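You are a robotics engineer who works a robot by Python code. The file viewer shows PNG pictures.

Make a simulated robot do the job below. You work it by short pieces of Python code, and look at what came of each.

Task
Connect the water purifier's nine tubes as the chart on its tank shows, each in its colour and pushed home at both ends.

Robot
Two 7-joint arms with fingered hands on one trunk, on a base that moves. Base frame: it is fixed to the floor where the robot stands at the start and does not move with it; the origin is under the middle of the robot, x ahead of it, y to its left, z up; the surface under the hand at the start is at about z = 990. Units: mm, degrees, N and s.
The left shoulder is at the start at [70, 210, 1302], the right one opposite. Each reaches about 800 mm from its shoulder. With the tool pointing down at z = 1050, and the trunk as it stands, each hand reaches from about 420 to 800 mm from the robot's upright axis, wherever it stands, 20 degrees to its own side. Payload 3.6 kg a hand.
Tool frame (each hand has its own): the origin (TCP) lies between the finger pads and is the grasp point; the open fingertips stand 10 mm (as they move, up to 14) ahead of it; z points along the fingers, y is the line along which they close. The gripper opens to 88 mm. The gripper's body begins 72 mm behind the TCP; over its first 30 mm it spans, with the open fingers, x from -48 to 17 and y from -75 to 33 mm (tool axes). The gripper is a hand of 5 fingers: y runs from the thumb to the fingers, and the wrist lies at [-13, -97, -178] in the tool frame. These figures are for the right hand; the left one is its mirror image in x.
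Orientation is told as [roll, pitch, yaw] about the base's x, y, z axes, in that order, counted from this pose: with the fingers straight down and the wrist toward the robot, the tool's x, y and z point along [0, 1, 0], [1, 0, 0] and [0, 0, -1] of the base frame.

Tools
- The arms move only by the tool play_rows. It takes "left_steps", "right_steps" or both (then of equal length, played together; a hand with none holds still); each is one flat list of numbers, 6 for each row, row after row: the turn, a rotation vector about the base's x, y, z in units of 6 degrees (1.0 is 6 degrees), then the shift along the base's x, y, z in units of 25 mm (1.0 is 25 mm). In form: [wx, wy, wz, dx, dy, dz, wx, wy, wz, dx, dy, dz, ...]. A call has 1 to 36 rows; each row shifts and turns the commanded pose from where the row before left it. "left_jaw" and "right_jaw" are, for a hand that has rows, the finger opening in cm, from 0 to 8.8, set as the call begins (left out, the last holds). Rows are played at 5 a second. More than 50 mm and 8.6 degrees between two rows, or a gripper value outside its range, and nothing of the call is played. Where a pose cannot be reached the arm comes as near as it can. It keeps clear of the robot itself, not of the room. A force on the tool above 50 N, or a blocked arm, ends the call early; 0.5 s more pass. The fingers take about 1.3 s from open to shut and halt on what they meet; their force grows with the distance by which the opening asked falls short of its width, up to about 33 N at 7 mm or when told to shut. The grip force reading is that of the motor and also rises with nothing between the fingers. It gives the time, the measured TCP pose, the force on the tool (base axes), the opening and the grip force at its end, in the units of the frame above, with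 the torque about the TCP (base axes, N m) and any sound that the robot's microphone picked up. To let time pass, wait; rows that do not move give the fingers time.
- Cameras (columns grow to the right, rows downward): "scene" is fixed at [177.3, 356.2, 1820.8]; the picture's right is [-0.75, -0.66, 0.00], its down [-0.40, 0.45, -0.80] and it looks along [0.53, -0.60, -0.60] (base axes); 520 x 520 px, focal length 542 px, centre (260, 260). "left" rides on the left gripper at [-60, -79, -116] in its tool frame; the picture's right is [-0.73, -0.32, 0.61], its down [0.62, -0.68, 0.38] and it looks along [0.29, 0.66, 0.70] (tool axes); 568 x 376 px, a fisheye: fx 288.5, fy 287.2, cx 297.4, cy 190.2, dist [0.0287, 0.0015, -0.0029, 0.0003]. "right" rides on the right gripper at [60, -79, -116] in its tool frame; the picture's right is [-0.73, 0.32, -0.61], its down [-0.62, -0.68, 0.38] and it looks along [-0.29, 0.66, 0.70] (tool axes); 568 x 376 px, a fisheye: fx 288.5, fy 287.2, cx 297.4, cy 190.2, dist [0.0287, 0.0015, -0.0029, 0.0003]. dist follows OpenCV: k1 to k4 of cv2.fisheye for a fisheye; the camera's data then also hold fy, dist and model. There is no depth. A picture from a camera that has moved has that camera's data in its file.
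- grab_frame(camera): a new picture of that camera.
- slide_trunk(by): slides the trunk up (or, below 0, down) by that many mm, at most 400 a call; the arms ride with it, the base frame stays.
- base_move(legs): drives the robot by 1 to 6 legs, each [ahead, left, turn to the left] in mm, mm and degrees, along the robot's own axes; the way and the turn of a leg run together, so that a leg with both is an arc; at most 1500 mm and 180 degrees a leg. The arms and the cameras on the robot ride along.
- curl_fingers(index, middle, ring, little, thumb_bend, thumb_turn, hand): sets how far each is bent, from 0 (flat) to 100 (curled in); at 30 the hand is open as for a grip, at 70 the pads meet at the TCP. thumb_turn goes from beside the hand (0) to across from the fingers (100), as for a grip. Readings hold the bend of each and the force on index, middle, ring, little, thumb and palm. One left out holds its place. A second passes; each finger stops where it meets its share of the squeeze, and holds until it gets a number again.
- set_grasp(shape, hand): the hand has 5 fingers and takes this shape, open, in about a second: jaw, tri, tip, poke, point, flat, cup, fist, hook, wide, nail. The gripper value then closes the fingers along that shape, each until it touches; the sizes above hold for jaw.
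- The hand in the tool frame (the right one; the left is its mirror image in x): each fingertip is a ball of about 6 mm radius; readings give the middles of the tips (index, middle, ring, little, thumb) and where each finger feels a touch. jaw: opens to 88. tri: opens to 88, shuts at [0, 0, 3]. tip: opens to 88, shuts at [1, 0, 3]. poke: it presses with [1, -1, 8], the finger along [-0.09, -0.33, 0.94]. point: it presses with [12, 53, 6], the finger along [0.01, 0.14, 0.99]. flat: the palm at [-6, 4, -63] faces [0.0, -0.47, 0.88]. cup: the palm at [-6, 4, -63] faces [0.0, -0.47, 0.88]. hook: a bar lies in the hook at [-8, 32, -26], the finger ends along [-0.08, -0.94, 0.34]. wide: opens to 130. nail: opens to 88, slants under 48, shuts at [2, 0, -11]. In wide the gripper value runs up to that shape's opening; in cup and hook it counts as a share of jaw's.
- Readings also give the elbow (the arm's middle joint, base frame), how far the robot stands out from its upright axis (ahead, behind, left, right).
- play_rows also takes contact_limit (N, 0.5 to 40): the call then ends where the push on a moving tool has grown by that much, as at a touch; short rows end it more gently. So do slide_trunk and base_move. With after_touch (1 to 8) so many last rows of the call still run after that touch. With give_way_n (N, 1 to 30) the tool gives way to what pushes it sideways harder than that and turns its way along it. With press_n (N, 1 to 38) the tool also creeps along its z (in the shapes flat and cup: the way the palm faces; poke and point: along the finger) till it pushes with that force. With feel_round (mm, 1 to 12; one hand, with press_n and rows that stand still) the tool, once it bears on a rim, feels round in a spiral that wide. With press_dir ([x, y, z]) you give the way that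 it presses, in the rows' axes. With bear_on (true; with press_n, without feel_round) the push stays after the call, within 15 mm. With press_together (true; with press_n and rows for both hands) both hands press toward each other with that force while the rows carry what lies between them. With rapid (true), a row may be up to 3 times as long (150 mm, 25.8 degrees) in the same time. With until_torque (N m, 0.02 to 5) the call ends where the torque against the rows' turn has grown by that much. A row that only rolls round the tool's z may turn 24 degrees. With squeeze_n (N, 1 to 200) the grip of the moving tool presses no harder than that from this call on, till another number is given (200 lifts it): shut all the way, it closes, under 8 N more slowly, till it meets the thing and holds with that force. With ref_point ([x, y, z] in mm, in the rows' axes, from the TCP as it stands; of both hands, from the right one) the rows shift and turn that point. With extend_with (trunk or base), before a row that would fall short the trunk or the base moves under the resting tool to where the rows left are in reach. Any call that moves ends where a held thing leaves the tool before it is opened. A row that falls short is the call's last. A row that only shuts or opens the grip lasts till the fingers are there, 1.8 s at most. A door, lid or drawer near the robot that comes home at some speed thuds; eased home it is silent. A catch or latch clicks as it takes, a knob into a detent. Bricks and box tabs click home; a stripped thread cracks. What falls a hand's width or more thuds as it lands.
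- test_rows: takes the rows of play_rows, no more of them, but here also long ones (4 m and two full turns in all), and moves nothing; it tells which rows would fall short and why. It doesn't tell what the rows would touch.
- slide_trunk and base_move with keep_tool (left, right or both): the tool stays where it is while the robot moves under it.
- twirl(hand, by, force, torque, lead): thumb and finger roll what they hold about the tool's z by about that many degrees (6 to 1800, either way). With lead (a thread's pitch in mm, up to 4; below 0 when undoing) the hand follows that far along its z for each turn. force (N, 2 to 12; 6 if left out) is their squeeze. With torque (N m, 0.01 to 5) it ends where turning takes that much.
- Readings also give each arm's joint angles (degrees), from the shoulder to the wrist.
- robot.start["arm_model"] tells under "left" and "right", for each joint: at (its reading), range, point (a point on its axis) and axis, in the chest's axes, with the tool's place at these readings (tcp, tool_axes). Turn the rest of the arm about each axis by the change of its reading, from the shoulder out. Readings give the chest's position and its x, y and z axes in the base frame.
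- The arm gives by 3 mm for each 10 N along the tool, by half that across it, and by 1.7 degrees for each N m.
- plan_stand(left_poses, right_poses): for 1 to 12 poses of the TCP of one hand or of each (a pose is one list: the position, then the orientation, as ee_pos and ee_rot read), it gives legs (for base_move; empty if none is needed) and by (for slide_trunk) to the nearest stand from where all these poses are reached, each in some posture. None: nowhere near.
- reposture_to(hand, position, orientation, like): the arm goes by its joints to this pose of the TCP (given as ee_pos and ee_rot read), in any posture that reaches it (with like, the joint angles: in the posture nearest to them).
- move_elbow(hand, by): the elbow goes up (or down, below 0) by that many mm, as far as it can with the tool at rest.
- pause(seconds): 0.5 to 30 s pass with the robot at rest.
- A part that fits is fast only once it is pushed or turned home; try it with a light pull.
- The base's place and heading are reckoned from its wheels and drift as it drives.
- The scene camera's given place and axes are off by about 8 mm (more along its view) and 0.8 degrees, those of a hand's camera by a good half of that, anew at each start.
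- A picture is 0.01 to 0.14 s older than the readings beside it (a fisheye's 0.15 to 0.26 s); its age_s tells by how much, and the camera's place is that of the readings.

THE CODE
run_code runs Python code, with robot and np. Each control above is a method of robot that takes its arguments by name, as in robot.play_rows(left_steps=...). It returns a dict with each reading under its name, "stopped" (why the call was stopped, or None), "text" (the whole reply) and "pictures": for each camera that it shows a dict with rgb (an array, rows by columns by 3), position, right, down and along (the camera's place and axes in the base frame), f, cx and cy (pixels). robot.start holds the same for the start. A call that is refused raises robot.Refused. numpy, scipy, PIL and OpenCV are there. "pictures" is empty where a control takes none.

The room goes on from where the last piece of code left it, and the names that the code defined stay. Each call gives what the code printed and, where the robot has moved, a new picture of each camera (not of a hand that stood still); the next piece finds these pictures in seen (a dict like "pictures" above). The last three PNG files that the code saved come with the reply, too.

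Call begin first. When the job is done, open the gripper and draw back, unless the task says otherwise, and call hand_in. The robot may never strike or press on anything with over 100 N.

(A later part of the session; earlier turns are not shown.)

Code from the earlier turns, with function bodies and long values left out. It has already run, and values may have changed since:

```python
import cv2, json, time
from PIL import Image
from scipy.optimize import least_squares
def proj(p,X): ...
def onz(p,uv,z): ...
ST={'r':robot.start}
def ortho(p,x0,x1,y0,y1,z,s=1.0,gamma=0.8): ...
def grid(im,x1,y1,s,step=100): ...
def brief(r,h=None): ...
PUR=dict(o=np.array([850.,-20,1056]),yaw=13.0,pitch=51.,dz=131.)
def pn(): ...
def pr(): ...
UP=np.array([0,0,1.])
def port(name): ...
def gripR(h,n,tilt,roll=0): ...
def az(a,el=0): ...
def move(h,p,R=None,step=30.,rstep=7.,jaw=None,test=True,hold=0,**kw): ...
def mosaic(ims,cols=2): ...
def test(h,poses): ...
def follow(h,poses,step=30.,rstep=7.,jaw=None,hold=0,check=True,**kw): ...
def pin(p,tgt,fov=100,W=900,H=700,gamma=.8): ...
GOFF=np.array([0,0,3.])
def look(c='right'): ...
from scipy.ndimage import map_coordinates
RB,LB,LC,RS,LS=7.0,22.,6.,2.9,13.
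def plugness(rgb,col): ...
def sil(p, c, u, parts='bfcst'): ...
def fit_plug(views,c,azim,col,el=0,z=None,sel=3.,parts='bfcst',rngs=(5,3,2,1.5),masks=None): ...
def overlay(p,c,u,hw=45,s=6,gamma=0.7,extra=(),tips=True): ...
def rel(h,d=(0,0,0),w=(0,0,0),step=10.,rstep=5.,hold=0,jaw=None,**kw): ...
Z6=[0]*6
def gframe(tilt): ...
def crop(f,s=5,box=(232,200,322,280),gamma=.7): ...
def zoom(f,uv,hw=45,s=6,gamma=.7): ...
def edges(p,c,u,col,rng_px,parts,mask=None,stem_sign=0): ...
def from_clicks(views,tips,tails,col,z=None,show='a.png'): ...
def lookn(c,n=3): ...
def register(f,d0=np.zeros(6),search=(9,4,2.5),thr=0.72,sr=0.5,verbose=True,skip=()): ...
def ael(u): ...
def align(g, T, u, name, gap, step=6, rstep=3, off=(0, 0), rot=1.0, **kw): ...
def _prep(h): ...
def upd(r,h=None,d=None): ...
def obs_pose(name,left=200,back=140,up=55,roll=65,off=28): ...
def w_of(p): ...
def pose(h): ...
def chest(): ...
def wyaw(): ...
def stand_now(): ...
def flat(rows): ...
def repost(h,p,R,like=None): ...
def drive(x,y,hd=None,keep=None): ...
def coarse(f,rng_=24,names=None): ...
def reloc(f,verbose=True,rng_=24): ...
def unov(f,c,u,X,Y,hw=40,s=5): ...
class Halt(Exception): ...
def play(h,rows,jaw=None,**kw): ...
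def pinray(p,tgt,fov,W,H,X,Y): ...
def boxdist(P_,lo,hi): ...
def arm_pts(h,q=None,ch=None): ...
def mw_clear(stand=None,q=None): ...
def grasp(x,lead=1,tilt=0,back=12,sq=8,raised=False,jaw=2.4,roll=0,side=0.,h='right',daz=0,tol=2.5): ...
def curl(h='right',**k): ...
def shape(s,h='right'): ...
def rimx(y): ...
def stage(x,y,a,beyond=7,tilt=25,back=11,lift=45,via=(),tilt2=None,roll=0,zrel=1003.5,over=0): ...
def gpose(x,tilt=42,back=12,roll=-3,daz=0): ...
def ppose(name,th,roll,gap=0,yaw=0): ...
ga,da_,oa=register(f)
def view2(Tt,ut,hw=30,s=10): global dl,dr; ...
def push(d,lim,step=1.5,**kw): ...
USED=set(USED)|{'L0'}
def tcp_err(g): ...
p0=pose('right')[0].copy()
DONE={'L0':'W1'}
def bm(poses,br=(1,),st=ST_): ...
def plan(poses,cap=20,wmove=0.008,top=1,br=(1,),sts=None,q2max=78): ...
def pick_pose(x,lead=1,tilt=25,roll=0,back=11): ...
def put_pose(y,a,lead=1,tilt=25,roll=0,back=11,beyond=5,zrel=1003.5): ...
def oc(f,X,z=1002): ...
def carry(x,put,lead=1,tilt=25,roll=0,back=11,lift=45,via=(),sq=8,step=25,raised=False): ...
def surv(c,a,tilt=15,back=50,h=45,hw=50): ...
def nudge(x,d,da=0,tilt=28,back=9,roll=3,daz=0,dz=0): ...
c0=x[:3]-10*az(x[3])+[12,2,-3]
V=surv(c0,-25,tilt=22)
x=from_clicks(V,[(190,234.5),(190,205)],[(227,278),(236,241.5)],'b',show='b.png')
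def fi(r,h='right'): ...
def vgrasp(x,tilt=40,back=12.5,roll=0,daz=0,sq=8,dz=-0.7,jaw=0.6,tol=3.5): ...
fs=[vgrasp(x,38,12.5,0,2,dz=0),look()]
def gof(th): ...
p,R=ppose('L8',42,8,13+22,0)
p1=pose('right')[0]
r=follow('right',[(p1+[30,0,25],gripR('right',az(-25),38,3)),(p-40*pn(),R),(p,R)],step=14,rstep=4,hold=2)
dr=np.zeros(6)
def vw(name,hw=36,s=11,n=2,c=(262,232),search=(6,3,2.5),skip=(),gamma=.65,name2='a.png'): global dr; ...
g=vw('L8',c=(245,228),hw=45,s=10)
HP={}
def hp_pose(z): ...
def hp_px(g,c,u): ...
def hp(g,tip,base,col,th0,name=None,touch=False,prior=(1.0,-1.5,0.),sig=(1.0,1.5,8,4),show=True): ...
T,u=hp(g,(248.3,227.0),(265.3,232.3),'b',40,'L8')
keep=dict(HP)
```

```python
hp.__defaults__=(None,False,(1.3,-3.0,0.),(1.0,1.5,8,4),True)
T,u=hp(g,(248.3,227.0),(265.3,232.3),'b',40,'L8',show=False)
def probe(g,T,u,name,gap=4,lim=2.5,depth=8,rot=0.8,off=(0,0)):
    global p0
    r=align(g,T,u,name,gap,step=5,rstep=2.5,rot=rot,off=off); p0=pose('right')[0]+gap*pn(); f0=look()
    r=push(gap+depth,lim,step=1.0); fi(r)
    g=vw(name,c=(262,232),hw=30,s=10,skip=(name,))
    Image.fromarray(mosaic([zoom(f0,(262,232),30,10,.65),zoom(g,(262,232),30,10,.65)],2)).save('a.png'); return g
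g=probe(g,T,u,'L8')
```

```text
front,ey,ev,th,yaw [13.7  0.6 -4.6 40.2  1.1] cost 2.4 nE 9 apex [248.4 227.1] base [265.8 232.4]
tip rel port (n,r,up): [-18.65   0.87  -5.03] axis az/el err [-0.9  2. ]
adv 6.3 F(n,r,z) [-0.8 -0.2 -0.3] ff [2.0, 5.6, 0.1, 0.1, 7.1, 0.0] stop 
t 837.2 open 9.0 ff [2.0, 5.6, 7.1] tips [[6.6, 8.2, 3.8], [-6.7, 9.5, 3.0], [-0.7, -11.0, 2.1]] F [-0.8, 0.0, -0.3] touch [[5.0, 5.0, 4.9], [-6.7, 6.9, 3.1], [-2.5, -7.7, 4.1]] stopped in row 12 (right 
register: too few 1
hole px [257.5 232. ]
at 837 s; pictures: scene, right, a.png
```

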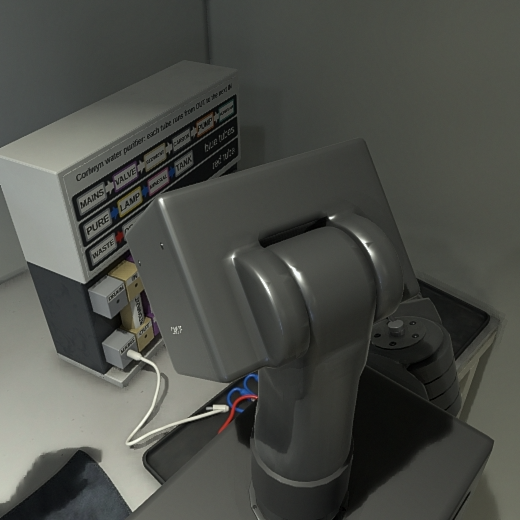

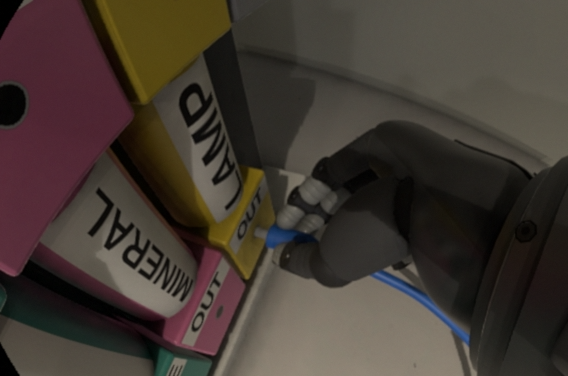

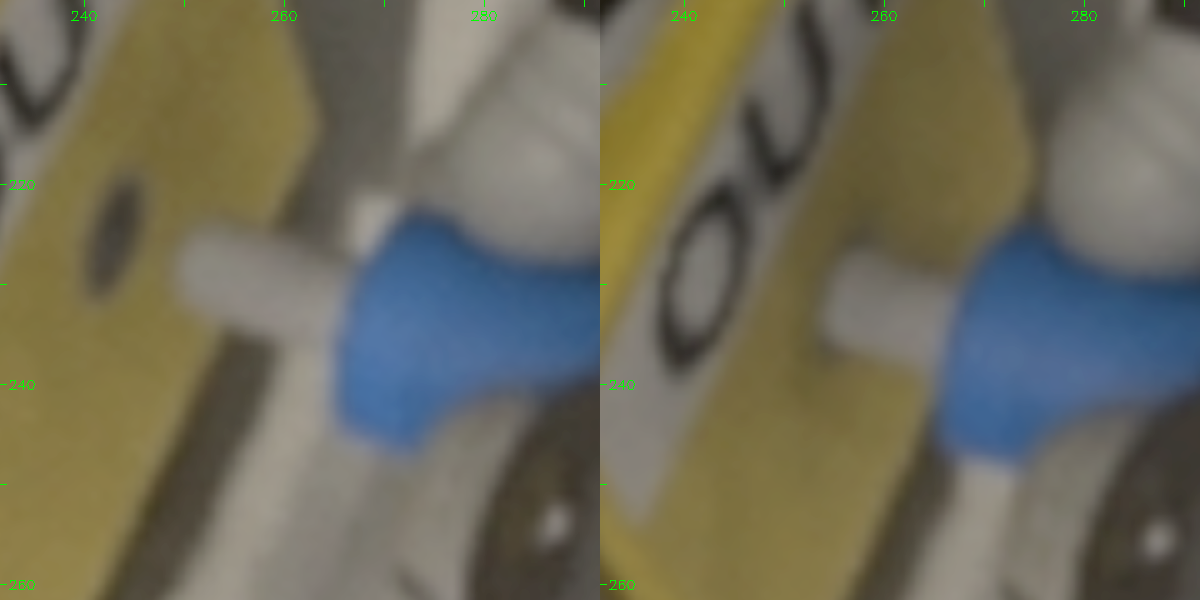

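```python
def seat(name,g,tilt=62,roll=8,dist=33,lim=21,first=True,yaw=3):
    global p0
    err=tcp_err(g); print('err',err.round(1))
    if first:
        r=push(5,5.5,step=1.0); fi(r); fa=look()
        r=rel('right',-pn()*1.0,step=2); r=play('right',[Z6]*3,jaw=2.6,squeeze_n=200)
    else: fa=look()
    R=gripR('right',az(PUR['yaw']-yaw),tilt,roll); c=port(name)-dist*pn(); p=c-R@np.array([-0.8,1.2,3.5])-err
    r=move('right',p,R,step=4,rstep=3,hold=1); f0=look()
    r=play('right',[Z6]*7,jaw=0,squeeze_n=14); fi(r); f1=look()
    p0=pose('right')[0].copy(); r=push(16,lim,step=1.5); fi(r); f2=look(); ok='snap' in str(r.get('heard','')) or 'click' in str(r.get('heard',''))
    Image.fromarray(mosaic([zoom(v,(275,235),40,5,.65) for v in (fa,f0,f1,f2)],4)).save('a.png')
    r=rel('right',-pn()*7,step=3.5,hold=0)
    r=play('right',[Z6]*2,jaw=3.0,squeeze_n=200)
    if ok: USED.add(name); DONE[name]=True
    print('SEATED' if ok else 'NO SNAP',name); return ok
def leave(name,up=25):
    r=rel('right',-pn()*10+UP*up,step=6); r=rel('right',-pn()*50+UP*(up),step=15,hold=2)
    f=lookn('right',2); g,d,obs=register(f,dr*[1,1,1,0,0,0],search=(6,3,2.5))
    Image.fromarray(overlay(g,port(name),pn(),hw=35,s=8,tips=False)).save('b.png'); return g
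ok=seat('L8',g)
if ok: g=leave('L8')
```

```text
err [ 0.6 -0.1 -1. ]
adv 9.6 F(n,r,z) [-4.9 -0.8  0.1] ff [1.7, 5.6, 0.1, 0.0, 7.5, 0.0]  
t 838.8 open 8.2 ff [1.7, 5.6, 7.5] tips [[6.6, 8.2, 3.8], [-6.7, 9.5, 3.0], [-0.7, -11.0, 2.1]] F [-5.0, -0.2, 0.1] touch [[4.8, 4.5, 4.7], [-6.2, 6.0, 2.6], [-0.6, -6.8, 3.2]] 
t 845.9 open 3.6 ff [6.9, 4.5, 7.7] tips [[7.9, 5.8, 3.2], [-8.5, 6.5, 2.9], [0.0, -9.2, 1.7]] F [-0.5, -0.66, 0.55] touch [[5.4, 4.3, 4.8], [-5.2, 3.9, 7.0], [-0.9, -6.2, 3.0]] 
HEARD snap
adv 7.3 F(n,r,z) [-14.4   0.9   1. ] ff [8.0, 12.4, 0.0, 0.0, 15.8, 0.1]  snap
t 848.6 open 1.1 ff [8.0, 12.4, 15.8] tips [[7.7, 2.3, 3.3], [-5.3, 8.2, 3.8], [-3.6, -8.8, 2.0]] F [-13.9, -3.8, 1.0] touch [[5.1, 2.2, 5.7], [-4.3, 5.8, 6.7], [-2.6, -6.1, 3.9]] 
SEATED L8
reg right [ 0.47 -0.32  0.09  0.02  0.08  0.45] {'L7': 0.02, 'U7': 0.02, 'U8': 0.03, 'U9': 0.03}
at 855 s; pictures: scene, right, a.png, b.png
```

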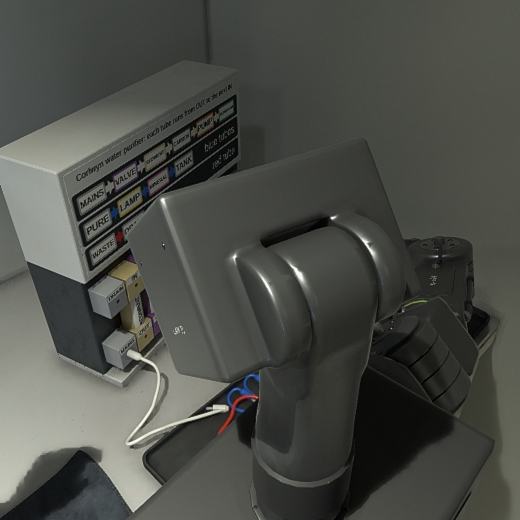

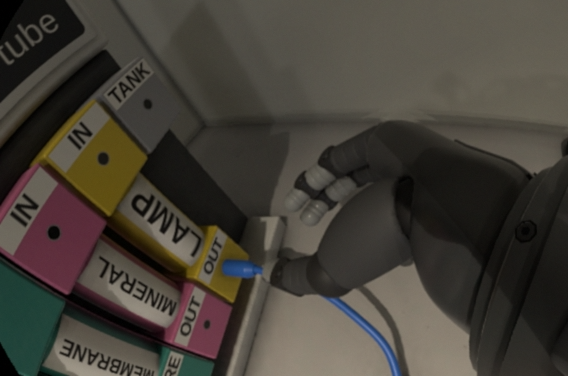

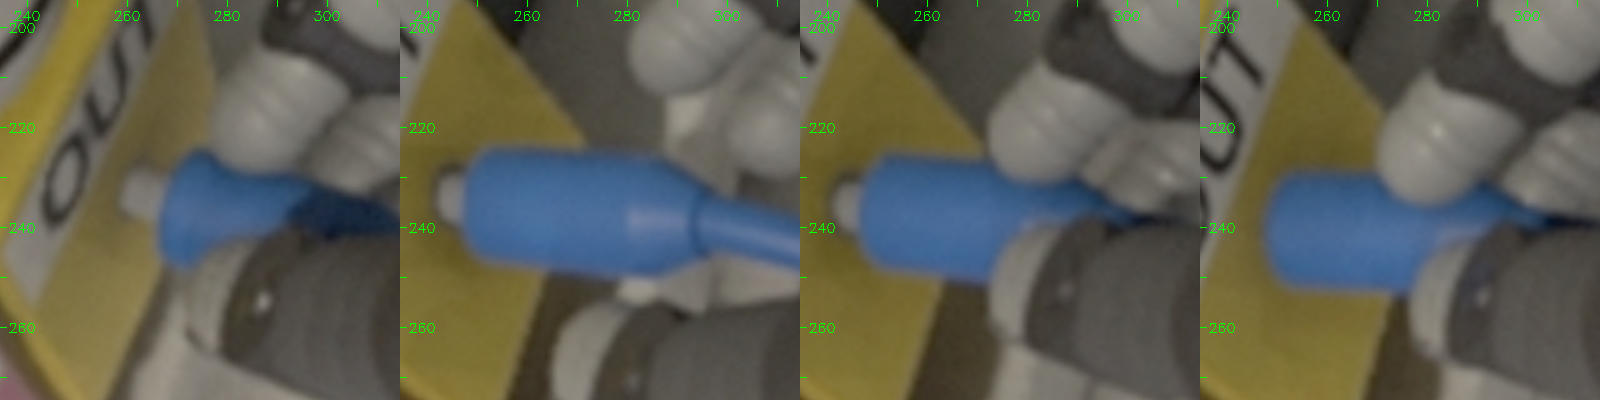

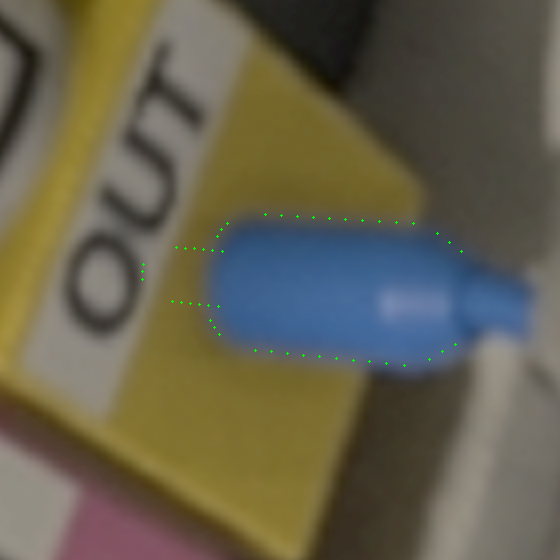

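```python
r=move('right',[700,-380,1170],gripR('right',az(20),35,15),hold=0)
r=move('right',[560,-420,1180],gripR('right',az(45),15,15),hold=2); f=look()
im=grid(ortho(f,380,950,-660,-50,1002,1.7,0.7),950,-50,1.7,50); Image.fromarray(im).save('a.png')
```

```text
at 859 s; pictures: scene, right, a.png
```

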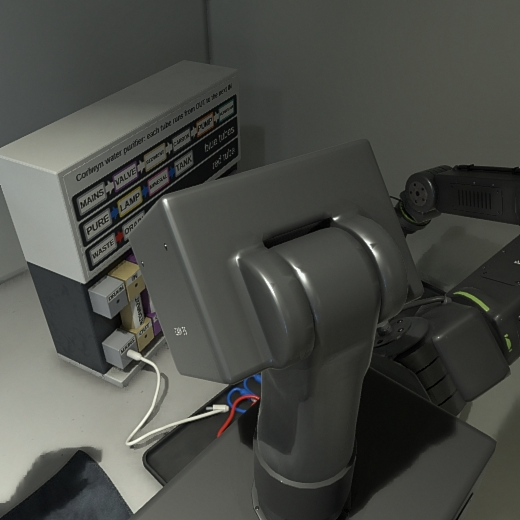

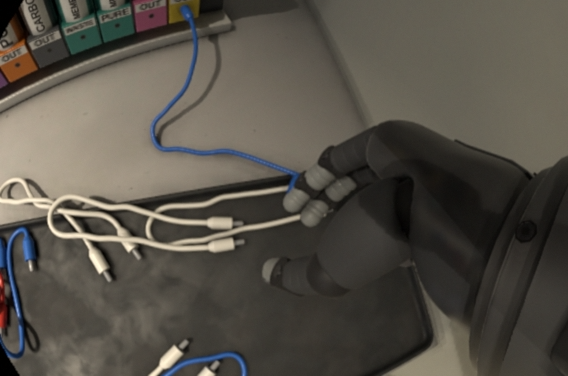

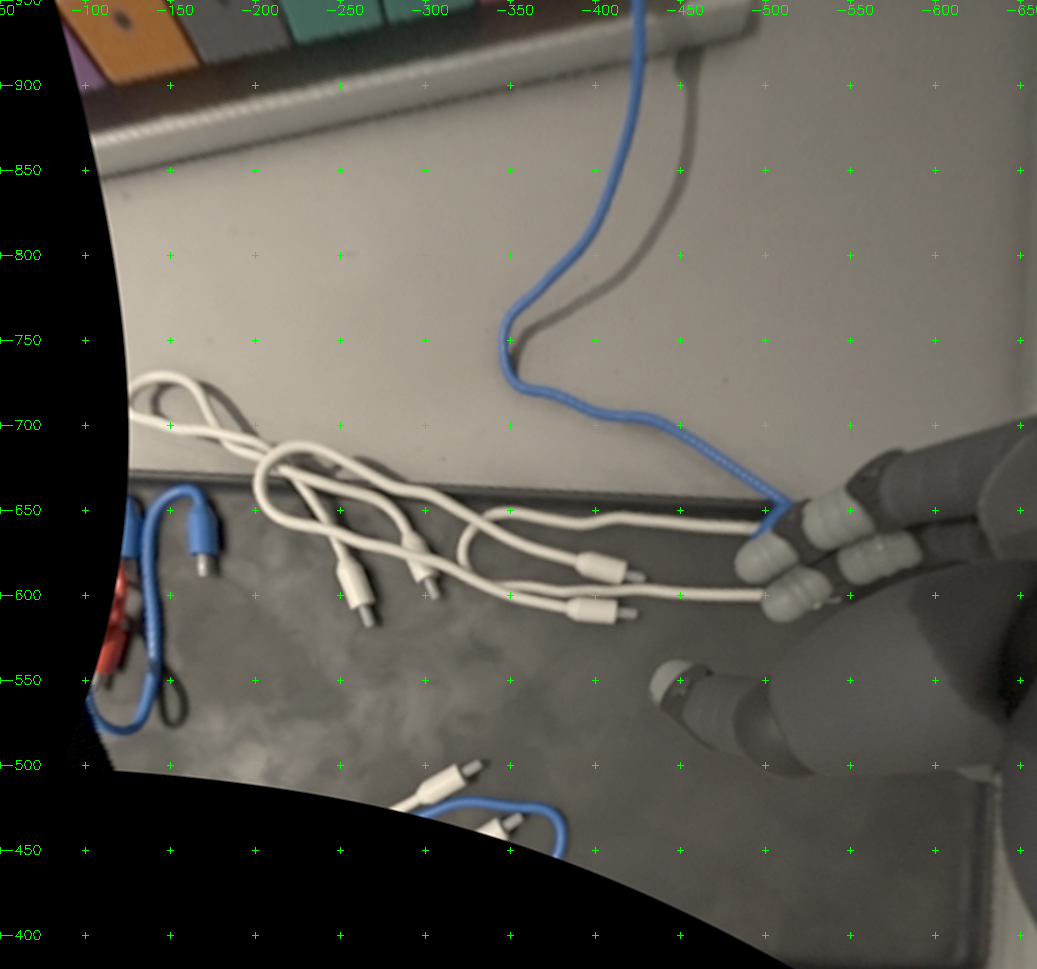

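```python
r=move('right',[560,-300,1160],gripR('right',az(35),20,15),hold=0)
r=drive(20,190,0,keep='right')
r=move('right',[640,-170,1140],gripR('right',az(20),28,15),hold=2); f=look(); g,d,obs=reloc(f)
ims=[]
for p,a,t,ro in (([500,-150,1080],20,10,5),([560,-190,1075],85,5,5)):
    r=move('right',p,gripR('right',az(a),t,ro),hold=2); ims.append(look())
Image.fromarray(pin(ims[0],[590,-100,1005],60,1000,800,.7)).save('a.png'); Image.fromarray(pin(ims[1],[590,-100,1005],60,1000,800,.7)).save('b.png')
Image.fromarray(grid(ortho(ims[0],490,700,-220,20,1004,4,0.7),700,20,4,20)).save('c.png')
```

```text
base [  24.6  186.1    0.4 1386. ] None
reg right [-0.87 -0.13  1.31 -0.05  0.04  0.28] {'L1': 0.07, 'L2': 0.1, 'L3': 0.05, 'L4': 0.07, 'L5': 0.04, 'L6': 0.08, 'L7': 0.02, 'U2': 0.05, 'U3': 0.07}
at 872 s; pictures: scene, right, left, a.png, b.png, c.png
```

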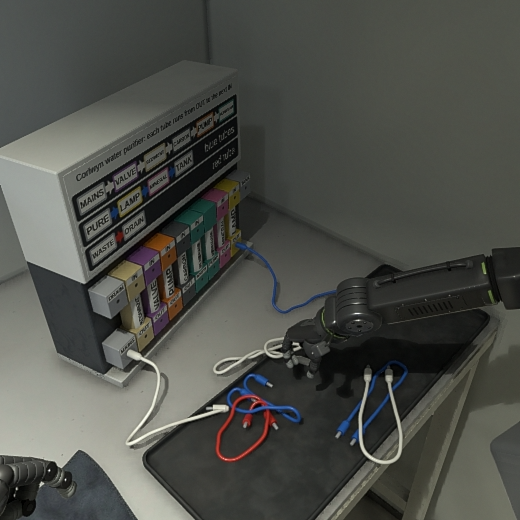

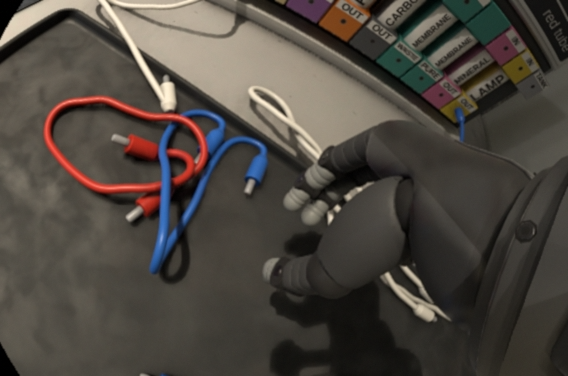

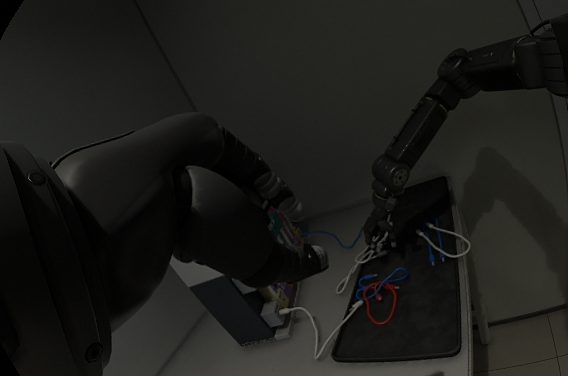

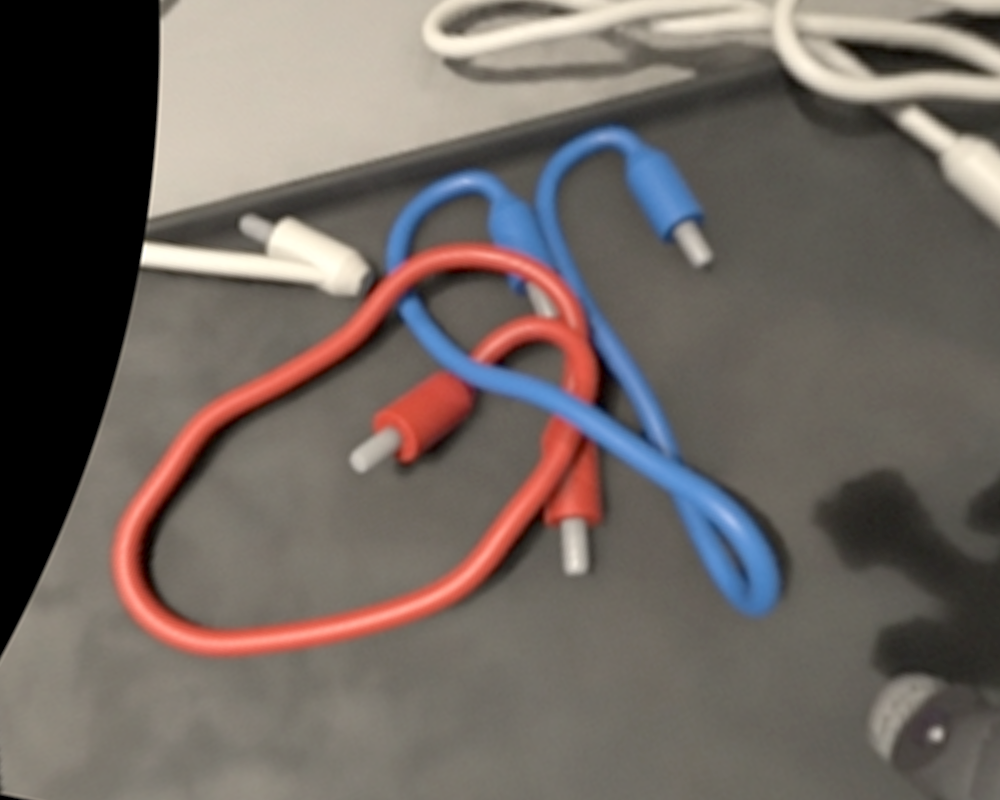

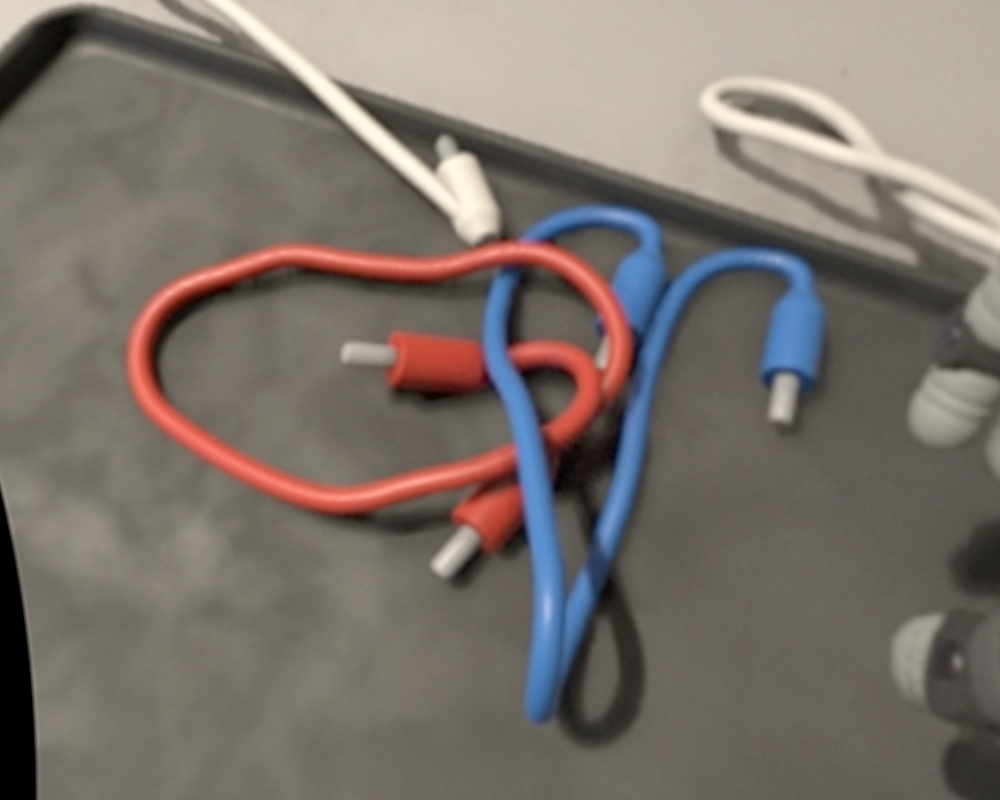

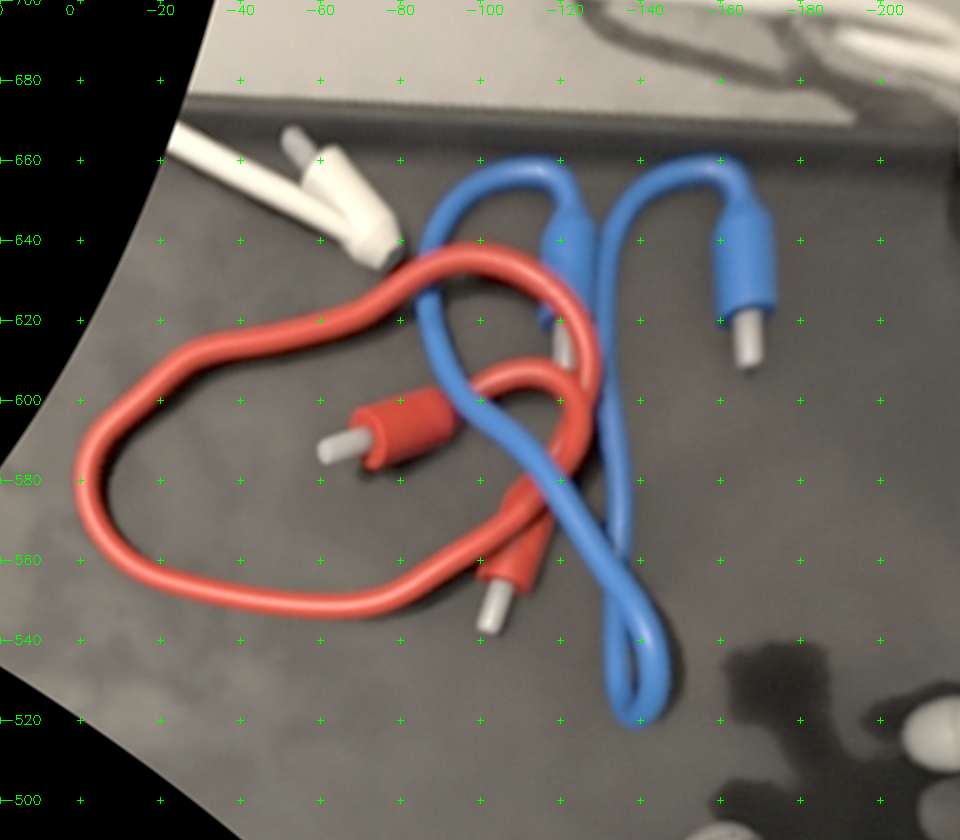

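```python
f=ims[0]; x=from_clicks([ims[0]],[oc(f,(609,-167),1004)],[oc(f,(650,-165),1004)],'b',z=1002,show=None)
x,n,e=fit_plug(ims,x[:3],x[3],'b',z=(1002,1.),sel=2.,rngs=(3,2,1.5)); print(x.round(1),n,e)
for a in (-60,-45,-30,-15):
    for ro in (0,25):
        print(a,ro,end=' '); plan([pick_pose(x,-1,25,5),put_pose(-90,a,-1,0,ro,beyond=25)],cap=12)
```

```text
len 41.4 plug [ 624.2 -167.4 1002.  -176.5    0. ] [47] 0.31
[ 625.6 -168.1 1000.6 -176.8    0.9] [47, 47] 0.2867104718405848
-60 0 stand [ 23. 184.   1.] margin 16 now 16 [[78, 42, -115, 75, 45, -65, 155], [61, 28, -60, 32, 88, -45, -41]]
-60 25 stand [ 40. 220.  15.] margin 15 now -50 [[67, 72, -104, 90, 37, -64, 157], [77, 42, -121, 29, 130, -54, -37]]
-45 0 stand [ 40. 180.   0.] margin 13 now -50 [[80, 43, -118, 80, 44, -66, 159], [63, 23, -56, 20, 96, -55, -67]]
-45 25 stand [ 40. 200.  15.] margin 12 now -50 [[71, 70, -109, 92, 37, -66, 160], [77, 39, -121, 26, 132, -56, -52]]
-30 0 stand [ 40. 220.  15.] margin 15 now -50 [[67, 72, -104, 90, 37, -64, 157], [63, 46, -85, 21, 138, -62, -90]]
-30 25 stand [ 60. 240.  15.] margin 16 now -50 [[61, 76, -99, 93, 35, -63, 156], [77, 44, -121, 30, 134, -58, -70]]
-15 0 stand [ 80. 240.  15.] margin 12 now -50 [[24, 78, -57, 98, 29, -68, 152], [65, 51, -97, 26, 148, -69, -104]]
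-15 25 stand [ 60. 240.  15.] margin 16 now -50 [[61, 76, -99, 93, 35, -63, 156], [76, 41, -118, 25, 134, -63, -86]]
at 872 s; pictures: none, as the robot has not moved
```

```python
r=move('right',[600,-170,1110],gripR('right',az(25),20,10),hold=0)
r=drive(66,232,15,keep='right'); 
r=move('right',[650,-170,1110],gripR('right',az(15),28,12),hold=2); f=look(); g,d,obs=reloc(f)
r=move('right',[580,-165,1050],gripR('right',az(8),22,5),hold=2); f=look()
x,n,e=fit_plug([f],x[:3],x[3],'b',z=(1002,.3),sel=1.,rngs=(6,4,3,2,1.5)); print(x.round(1),n,e)
Image.fromarray(overlay(f,x[:3],az(x[3],x[4]),hw=45,s=6)).save('a.png')
put=put_pose(-88,-14,-1,0,10,beyond=11)
def hpose(c,a,tilt,roll): R=gripR('right',az(a),tilt,roll); return np.array(c,float)-R@GOFF,R
via=[hpose((665,-170,1045),60,12,8),hpose((720,-130,1055),120,0,12),hpose((735,-98,1050),160,0,12)]
p1,R1=pick_pose(x,-1,22,3); print(test('right',[(p1,R1),(p1+UP*35,R1)]+via+[(put[0]+UP*35,put[1]),put]))
```

```text
base [  64.5  232.    14.6 1397.2] None
reg right [ 1.69  2.74 -0.84  0.06  0.04  0.58] {'L1': 0.05, 'L2': 0.08, 'L3': 0.01, 'L4': 0.03, 'L5': 0.0, 'L6': 0.02, 'L7': 0.04}
[ 622.6 -167.9 1002.  -176.6    0.1] [47] 0.3156140004719593
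True
at 880 s; pictures: scene, right, left, a.png
```

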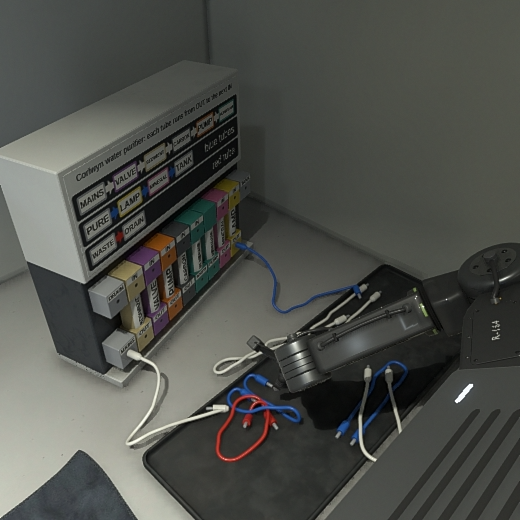

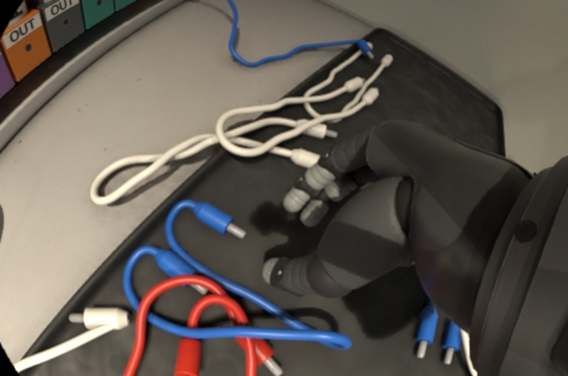

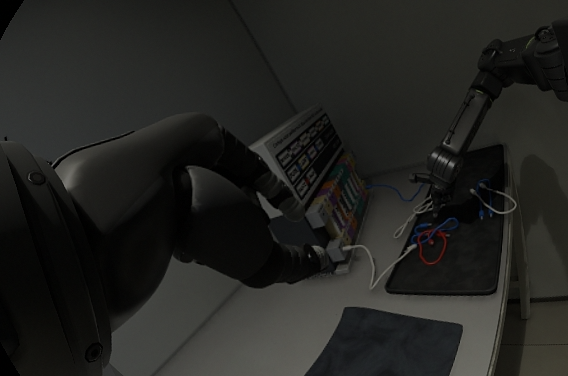

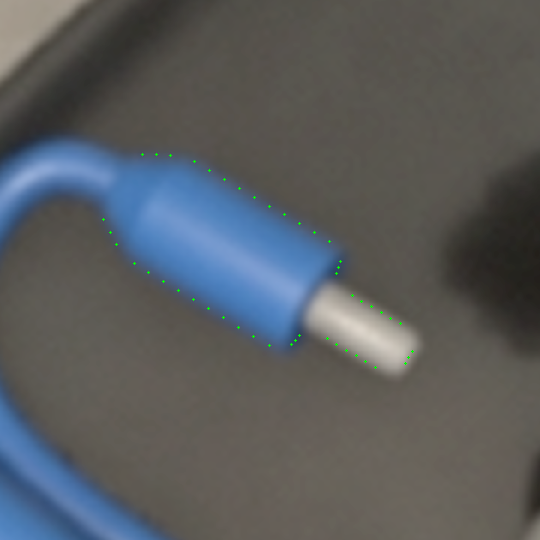

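```python
r=carry(x,put,lead=-1,tilt=22,roll=3,lift=35,via=via)
c0=put[0]+put[1]@GOFF
r=move('right',c0+[0,-20,65],gripR('right',az(110),0,8),hold=1); f1=look()
r=move('right',c0+[-45,-10,60],gripR('right',az(20),18,5),hold=2); f=look()
Image.fromarray(grid(ortho(f,560,780,-220,20,1003,4,0.7),780,20,4,20)).save('a.png')
```

```text
touch z 1006.3 want 1004.8 None
pos [614.1, -184.4, 1005.9] rot [21.9, 2.7, -88.2] F [-0.16, 0.53, 2.4] M [-0.01, 0.0, -0.02] open 8.2 grip 7.6 ff [8.5, 0.0, 0.0, 0.1, 8.6, 0.0] tips [[0.9, 10.7, 3.9], [-6.8, -2.0, -49.6], [0.3, -12.9, 1.9]] stop None [('right_touch', [[-0.3, 5.5, 4.0], None, None, None, [0.1, -8.3, 3.1]])]
pos [717.3, -116.1, 1049.9] rot [0.0, 11.4, 69.1] F [0.7, -0.8, 0.3] M [0.03, 0.01, -0.02] open 0.0 grip 5.1 ff [0.0, 0.1, 0.0, 0.0, 0.1, 0.1] tips [[0.8, 5.2, 3.4], [-6.9, -4.2, -40.1], [-0.3, -5.4, 3.2]] stop stopped in row 26 (right hand): the held thing left the tool; the commanded pose is now the measured one []
Traceback (most recent call last):
  File "code155", line 1, in <module>
    r=carry(x,put,lead=-1,tilt=22,roll=3,lift=35,via=via)
  File "code140", line 9, in carry
    r=follow('right',path,step=step,rstep=8,check=False)
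  File "code22", line 17, in follow
    p0,Rn=pose(h); return play(h,path_rows(p0,Rn,poses,step,rstep)+[[0]*6]*hold,jaw,**kw)
                          ~~~~^^^^^^^^^^^^^^^^^^^^^^^^^^^^^^^^^^^^^^^^^^^^^^^^^^^^^^^^^^^
  File "code91", line 13, in play
    if 'by as much as was asked' not in r['stopped'] and 'feel_round' not in kw: hand_info(r,h); raise Halt(r['stopped'])
                                                                                                 ^^^^^^^^^^^^^^^^^^^^^^^^
Halt: stopped in row 26 (right hand): the held thing left the tool; the commanded pose is now the measured one
at 897 s; pictures: scene, right
```

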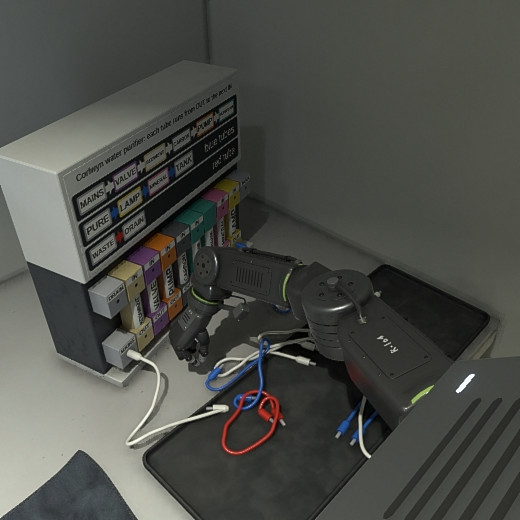

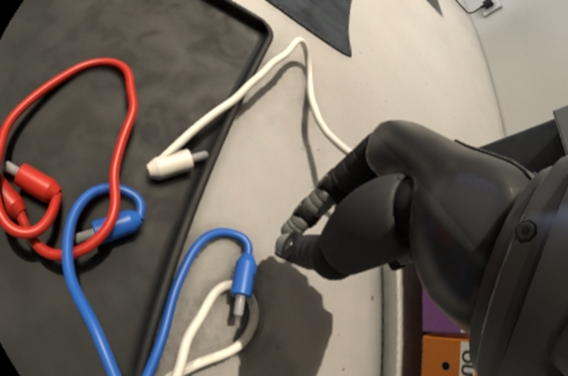

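```python
r=play('right',[Z6]*3,jaw=2.4,squeeze_n=200)
r=move('right',[700,-150,1100],gripR('right',az(100),0,8),hold=1); f1=look()
r=move('right',[620,-190,1100],gripR('right',az(30),18,8),hold=2); f=look()
Image.fromarray(grid(ortho(f,520,800,-320,0,1003,3,0.7),800,0,3,20)).save('a.png')
Image.fromarray(pin(f1,[650,-160,1005],75,1000,800,.7)).save('b.png')
```

```text
at 904 s; pictures: scene, right, a.png, b.png
```

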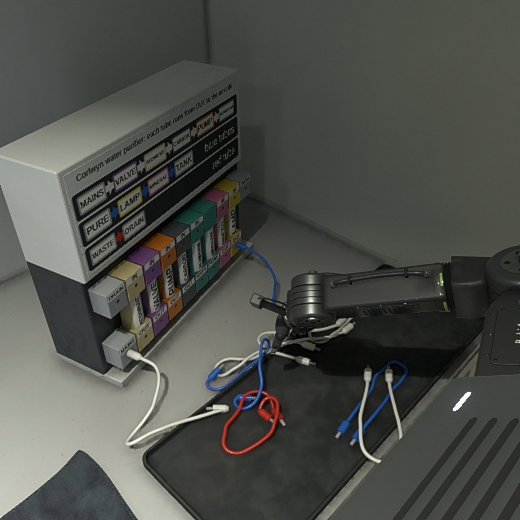

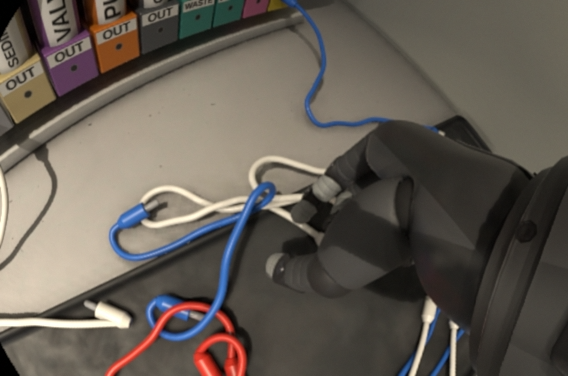

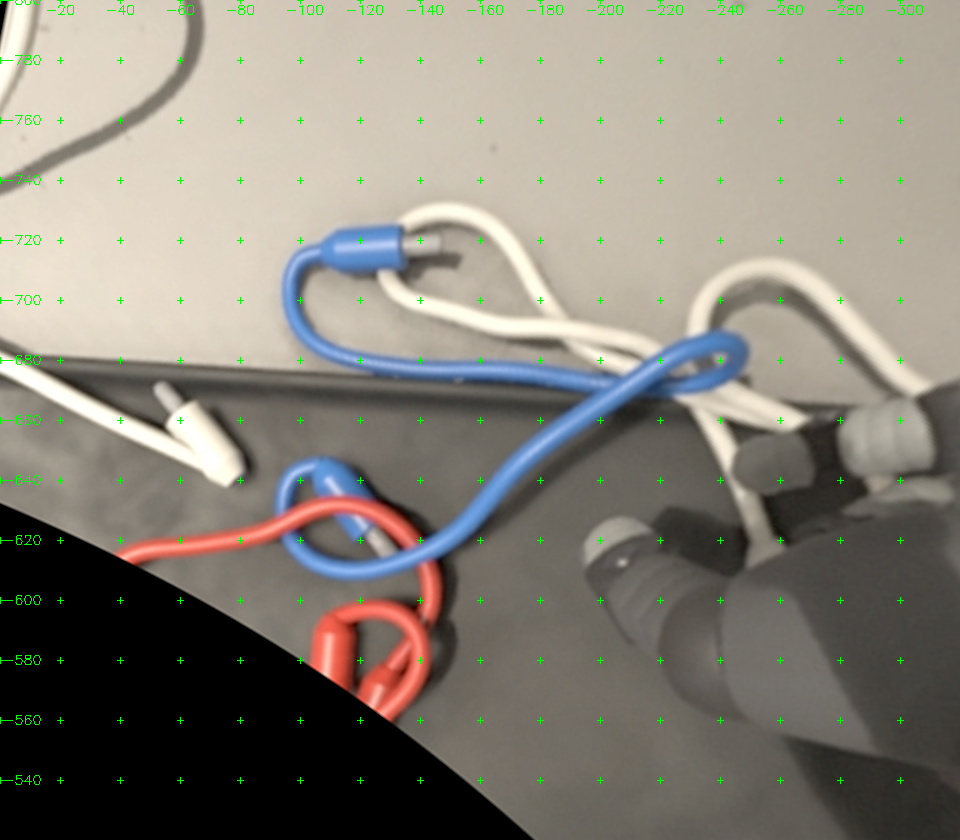

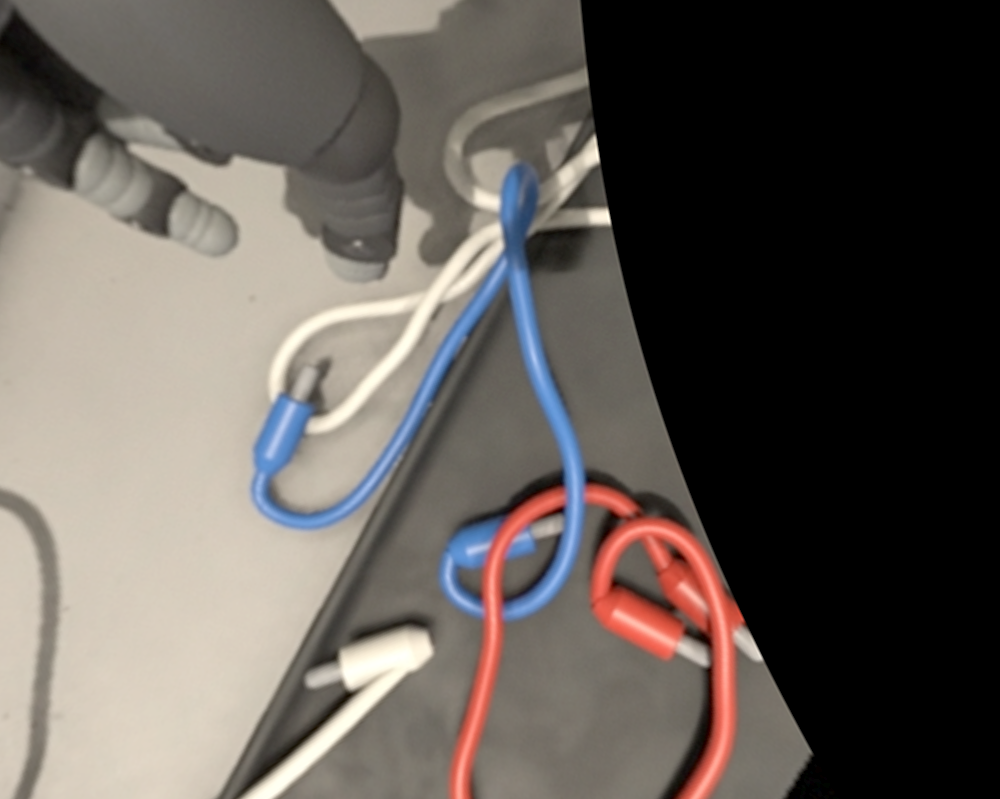

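```python
def height(fa,fb,X,col,zs=np.arange(990,1045,0.5),z0=1003):
    uv=proj(fa,[X[0],X[1],z0])[0]; P_=np.array([onz(fa,uv,z) for z in zs]); q=proj(fb,P_)
    g=cv2.GaussianBlur(plugness(fb['rgb'],col),(0,0),1.5); v=map_coordinates(g,[q[:,1],q[:,0]],order=1,mode='nearest'); j=v.argmax(); w=np.maximum(v-0.7*v[j],0)*(np.abs(zs-zs[j])<8)
    return onz(fa,uv,(w@zs)/w.sum()).round(1)
for X in ((712,-98),(697,-96),(684,-110),(678,-135),(676,-170),(672,-205),(676,-243),(686,-240),(655,-185),(620,-148),(610,-115),(635,-94)):
    print(X,height(f,f1,X,'b'))
x=from_clicks([f,f1],[oc(f,(719,-147),1003),proj(f1,height(f,f1,(717,-130),'b')+[0,-16,0])[0]],[oc(f,(717,-106),1003),proj(f1,height(f,f1,(717,-107),'b'))[0]],'b')
```

```text
(712, -98) [715.  -97.2 996.4]
(697, -96) [700.8 -94.8 993.3]
(684, -110) [ 671.3 -112.4 1041. ]
(678, -135) [ 671.  -134.  1025.6]
(676, -170) [ 672.  -167.4 1016.5]
(672, -205) [ 665.2 -196.8 1027. ]
(676, -243) [ 679.  -248.   993.1]
(686, -240) [ 673.1 -221.5 1040.7]
(655, -185) [ 647.7 -176.2 1037.5]
(620, -148) [ 618.9 -146.2 1021.5]
(610, -115) [ 609.7 -115.7 1020.5]
(635, -94) [635.8 -93.1 996.3]
len 49.2 plug [ 717.8 -132.6 1001.5  -76.5  -20.5] [47, 41] 0.6
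at 904 s; pictures: a.png
```

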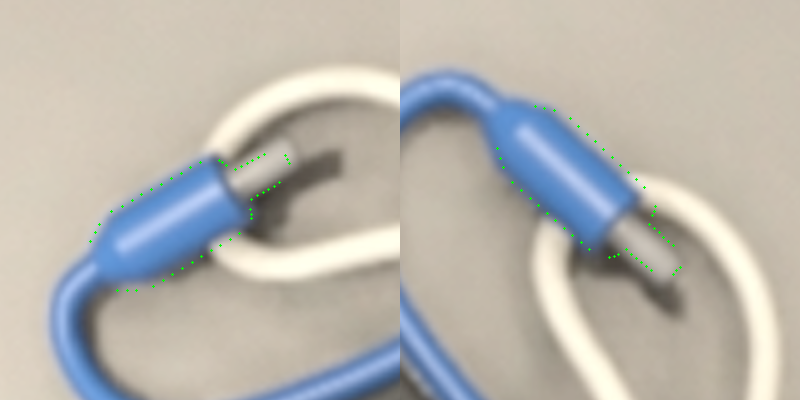

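```python
r=play('right',[Z6]*4,jaw=0.1,squeeze_n=200); fi(r)
r=move('right',[720,-175,1060],gripR('right',az(88),0,0),hold=2); f=look()
Image.fromarray(grid(ortho(f,640,770,-200,-60,994,6,0.8),770,-60,6,10)).save('a.png')
r=move('right',[700,-150,1050],gripR('right',az(60),10,25),hold=2); f1=look()
Image.fromarray(grid(ortho(f1,640,770,-200,-60,994,6,0.8),770,-60,6,10)).save('b.png')
```

```text
t 906.0 open 0.0 ff [0.0, 0.0, 0.0] tips [[6.6, -19.9, -8.9], [-7.6, 1.7, -44.3], [-2.1, 15.0, -8.0]] F [-0.12, 0.07, 0.08] touch []
at 911 s; pictures: scene, right, a.png, b.png
```

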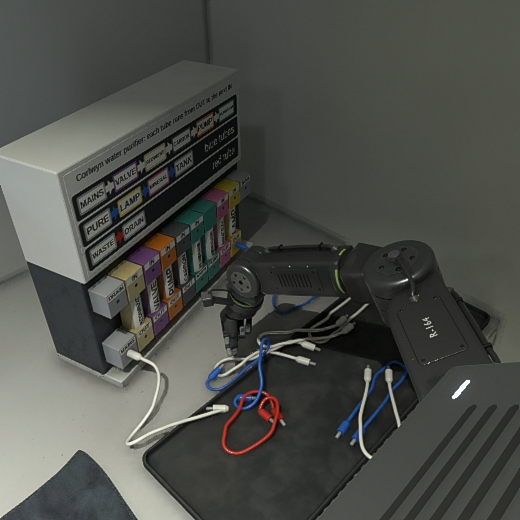

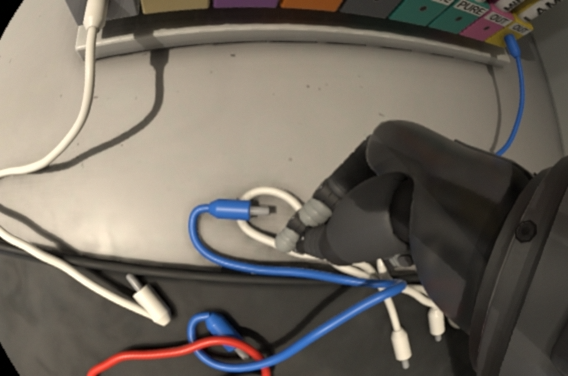

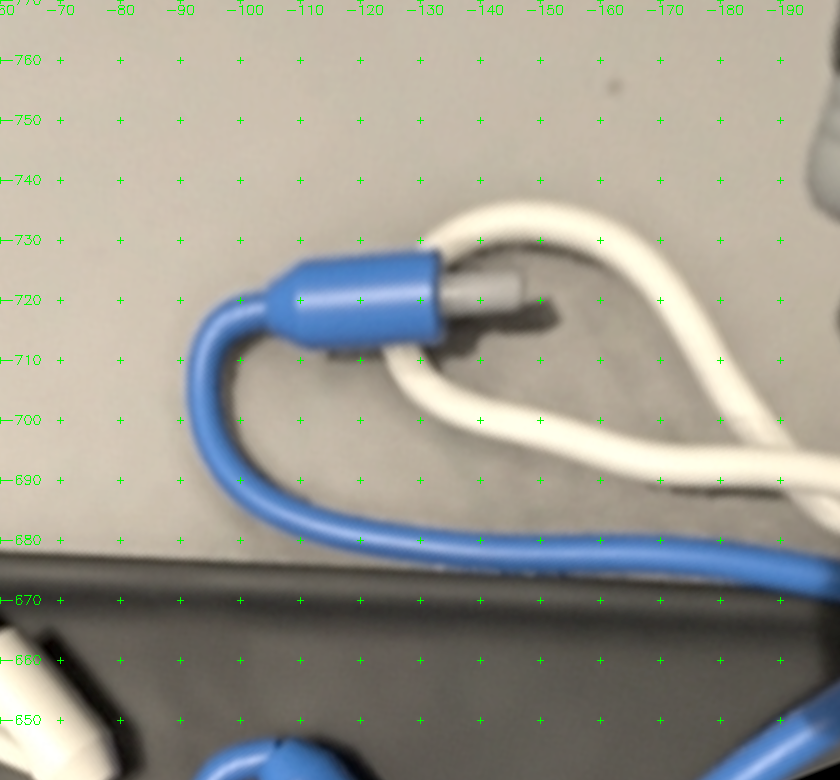

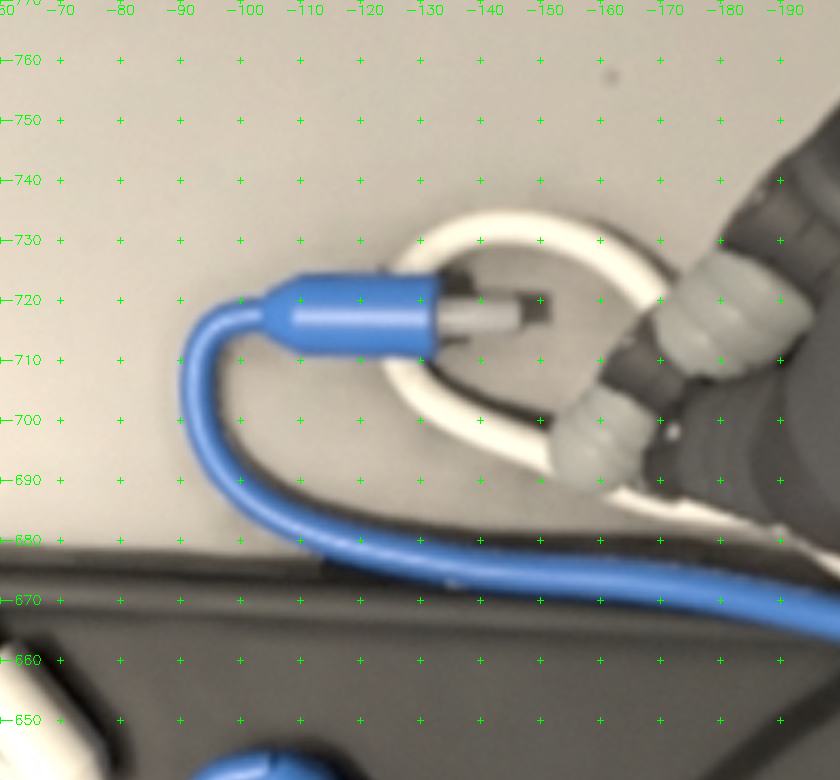

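```python
r=play('right',[Z6]*6,jaw=3.0,squeeze_n=6); fi(r)
r=play('right',[Z6]*6,jaw=0.3); fi(r)
R=gripR('right',az(90),0,0); c=np.array([698.5,-112,998.])
r=move('right',c-R@GOFF+UP*22,R,hold=1); f0=look()
r=rel('right',(0,0,-25),step=1.5,contact_limit=2.5); fi(r); print(pose('right')[0]+R@GOFF); f1=look()
Image.fromarray(mosaic([zoom(v,(265,240),60,5,.75) for v in (f0,f1)],2)).save('a.png')
```

```text
t 915.2 open 27.6 ff [0.0, 0.0, 0.0] tips [[0.9, 20.7, 2.8], [-6.7, -2.8, -40.5], [0.2, -21.0, 3.2]] F [-0.16, 0.08, 0.04] touch [] 
t 917.6 open 4.2 ff [0.0, 0.1, 0.0] tips [[1.5, 7.8, 3.5], [-6.7, -2.8, -40.5], [0.6, -7.7, 2.1]] F [0.14, -0.01, 0.19] touch [] 
t 923.4 open 2.9 ff [0.6, 0.1, 0.0] tips [[0.1, 7.2, 2.3], [-6.7, -2.8, -40.5], [-0.2, -8.5, 3.0]] F [0.3, 0.0, 1.1] touch [[1.0, 15.4, -0.5]] stopped in row 17 (right 
[ 697.36 -113.07  999.8 ]
at 923 s; pictures: scene, right, a.png
```

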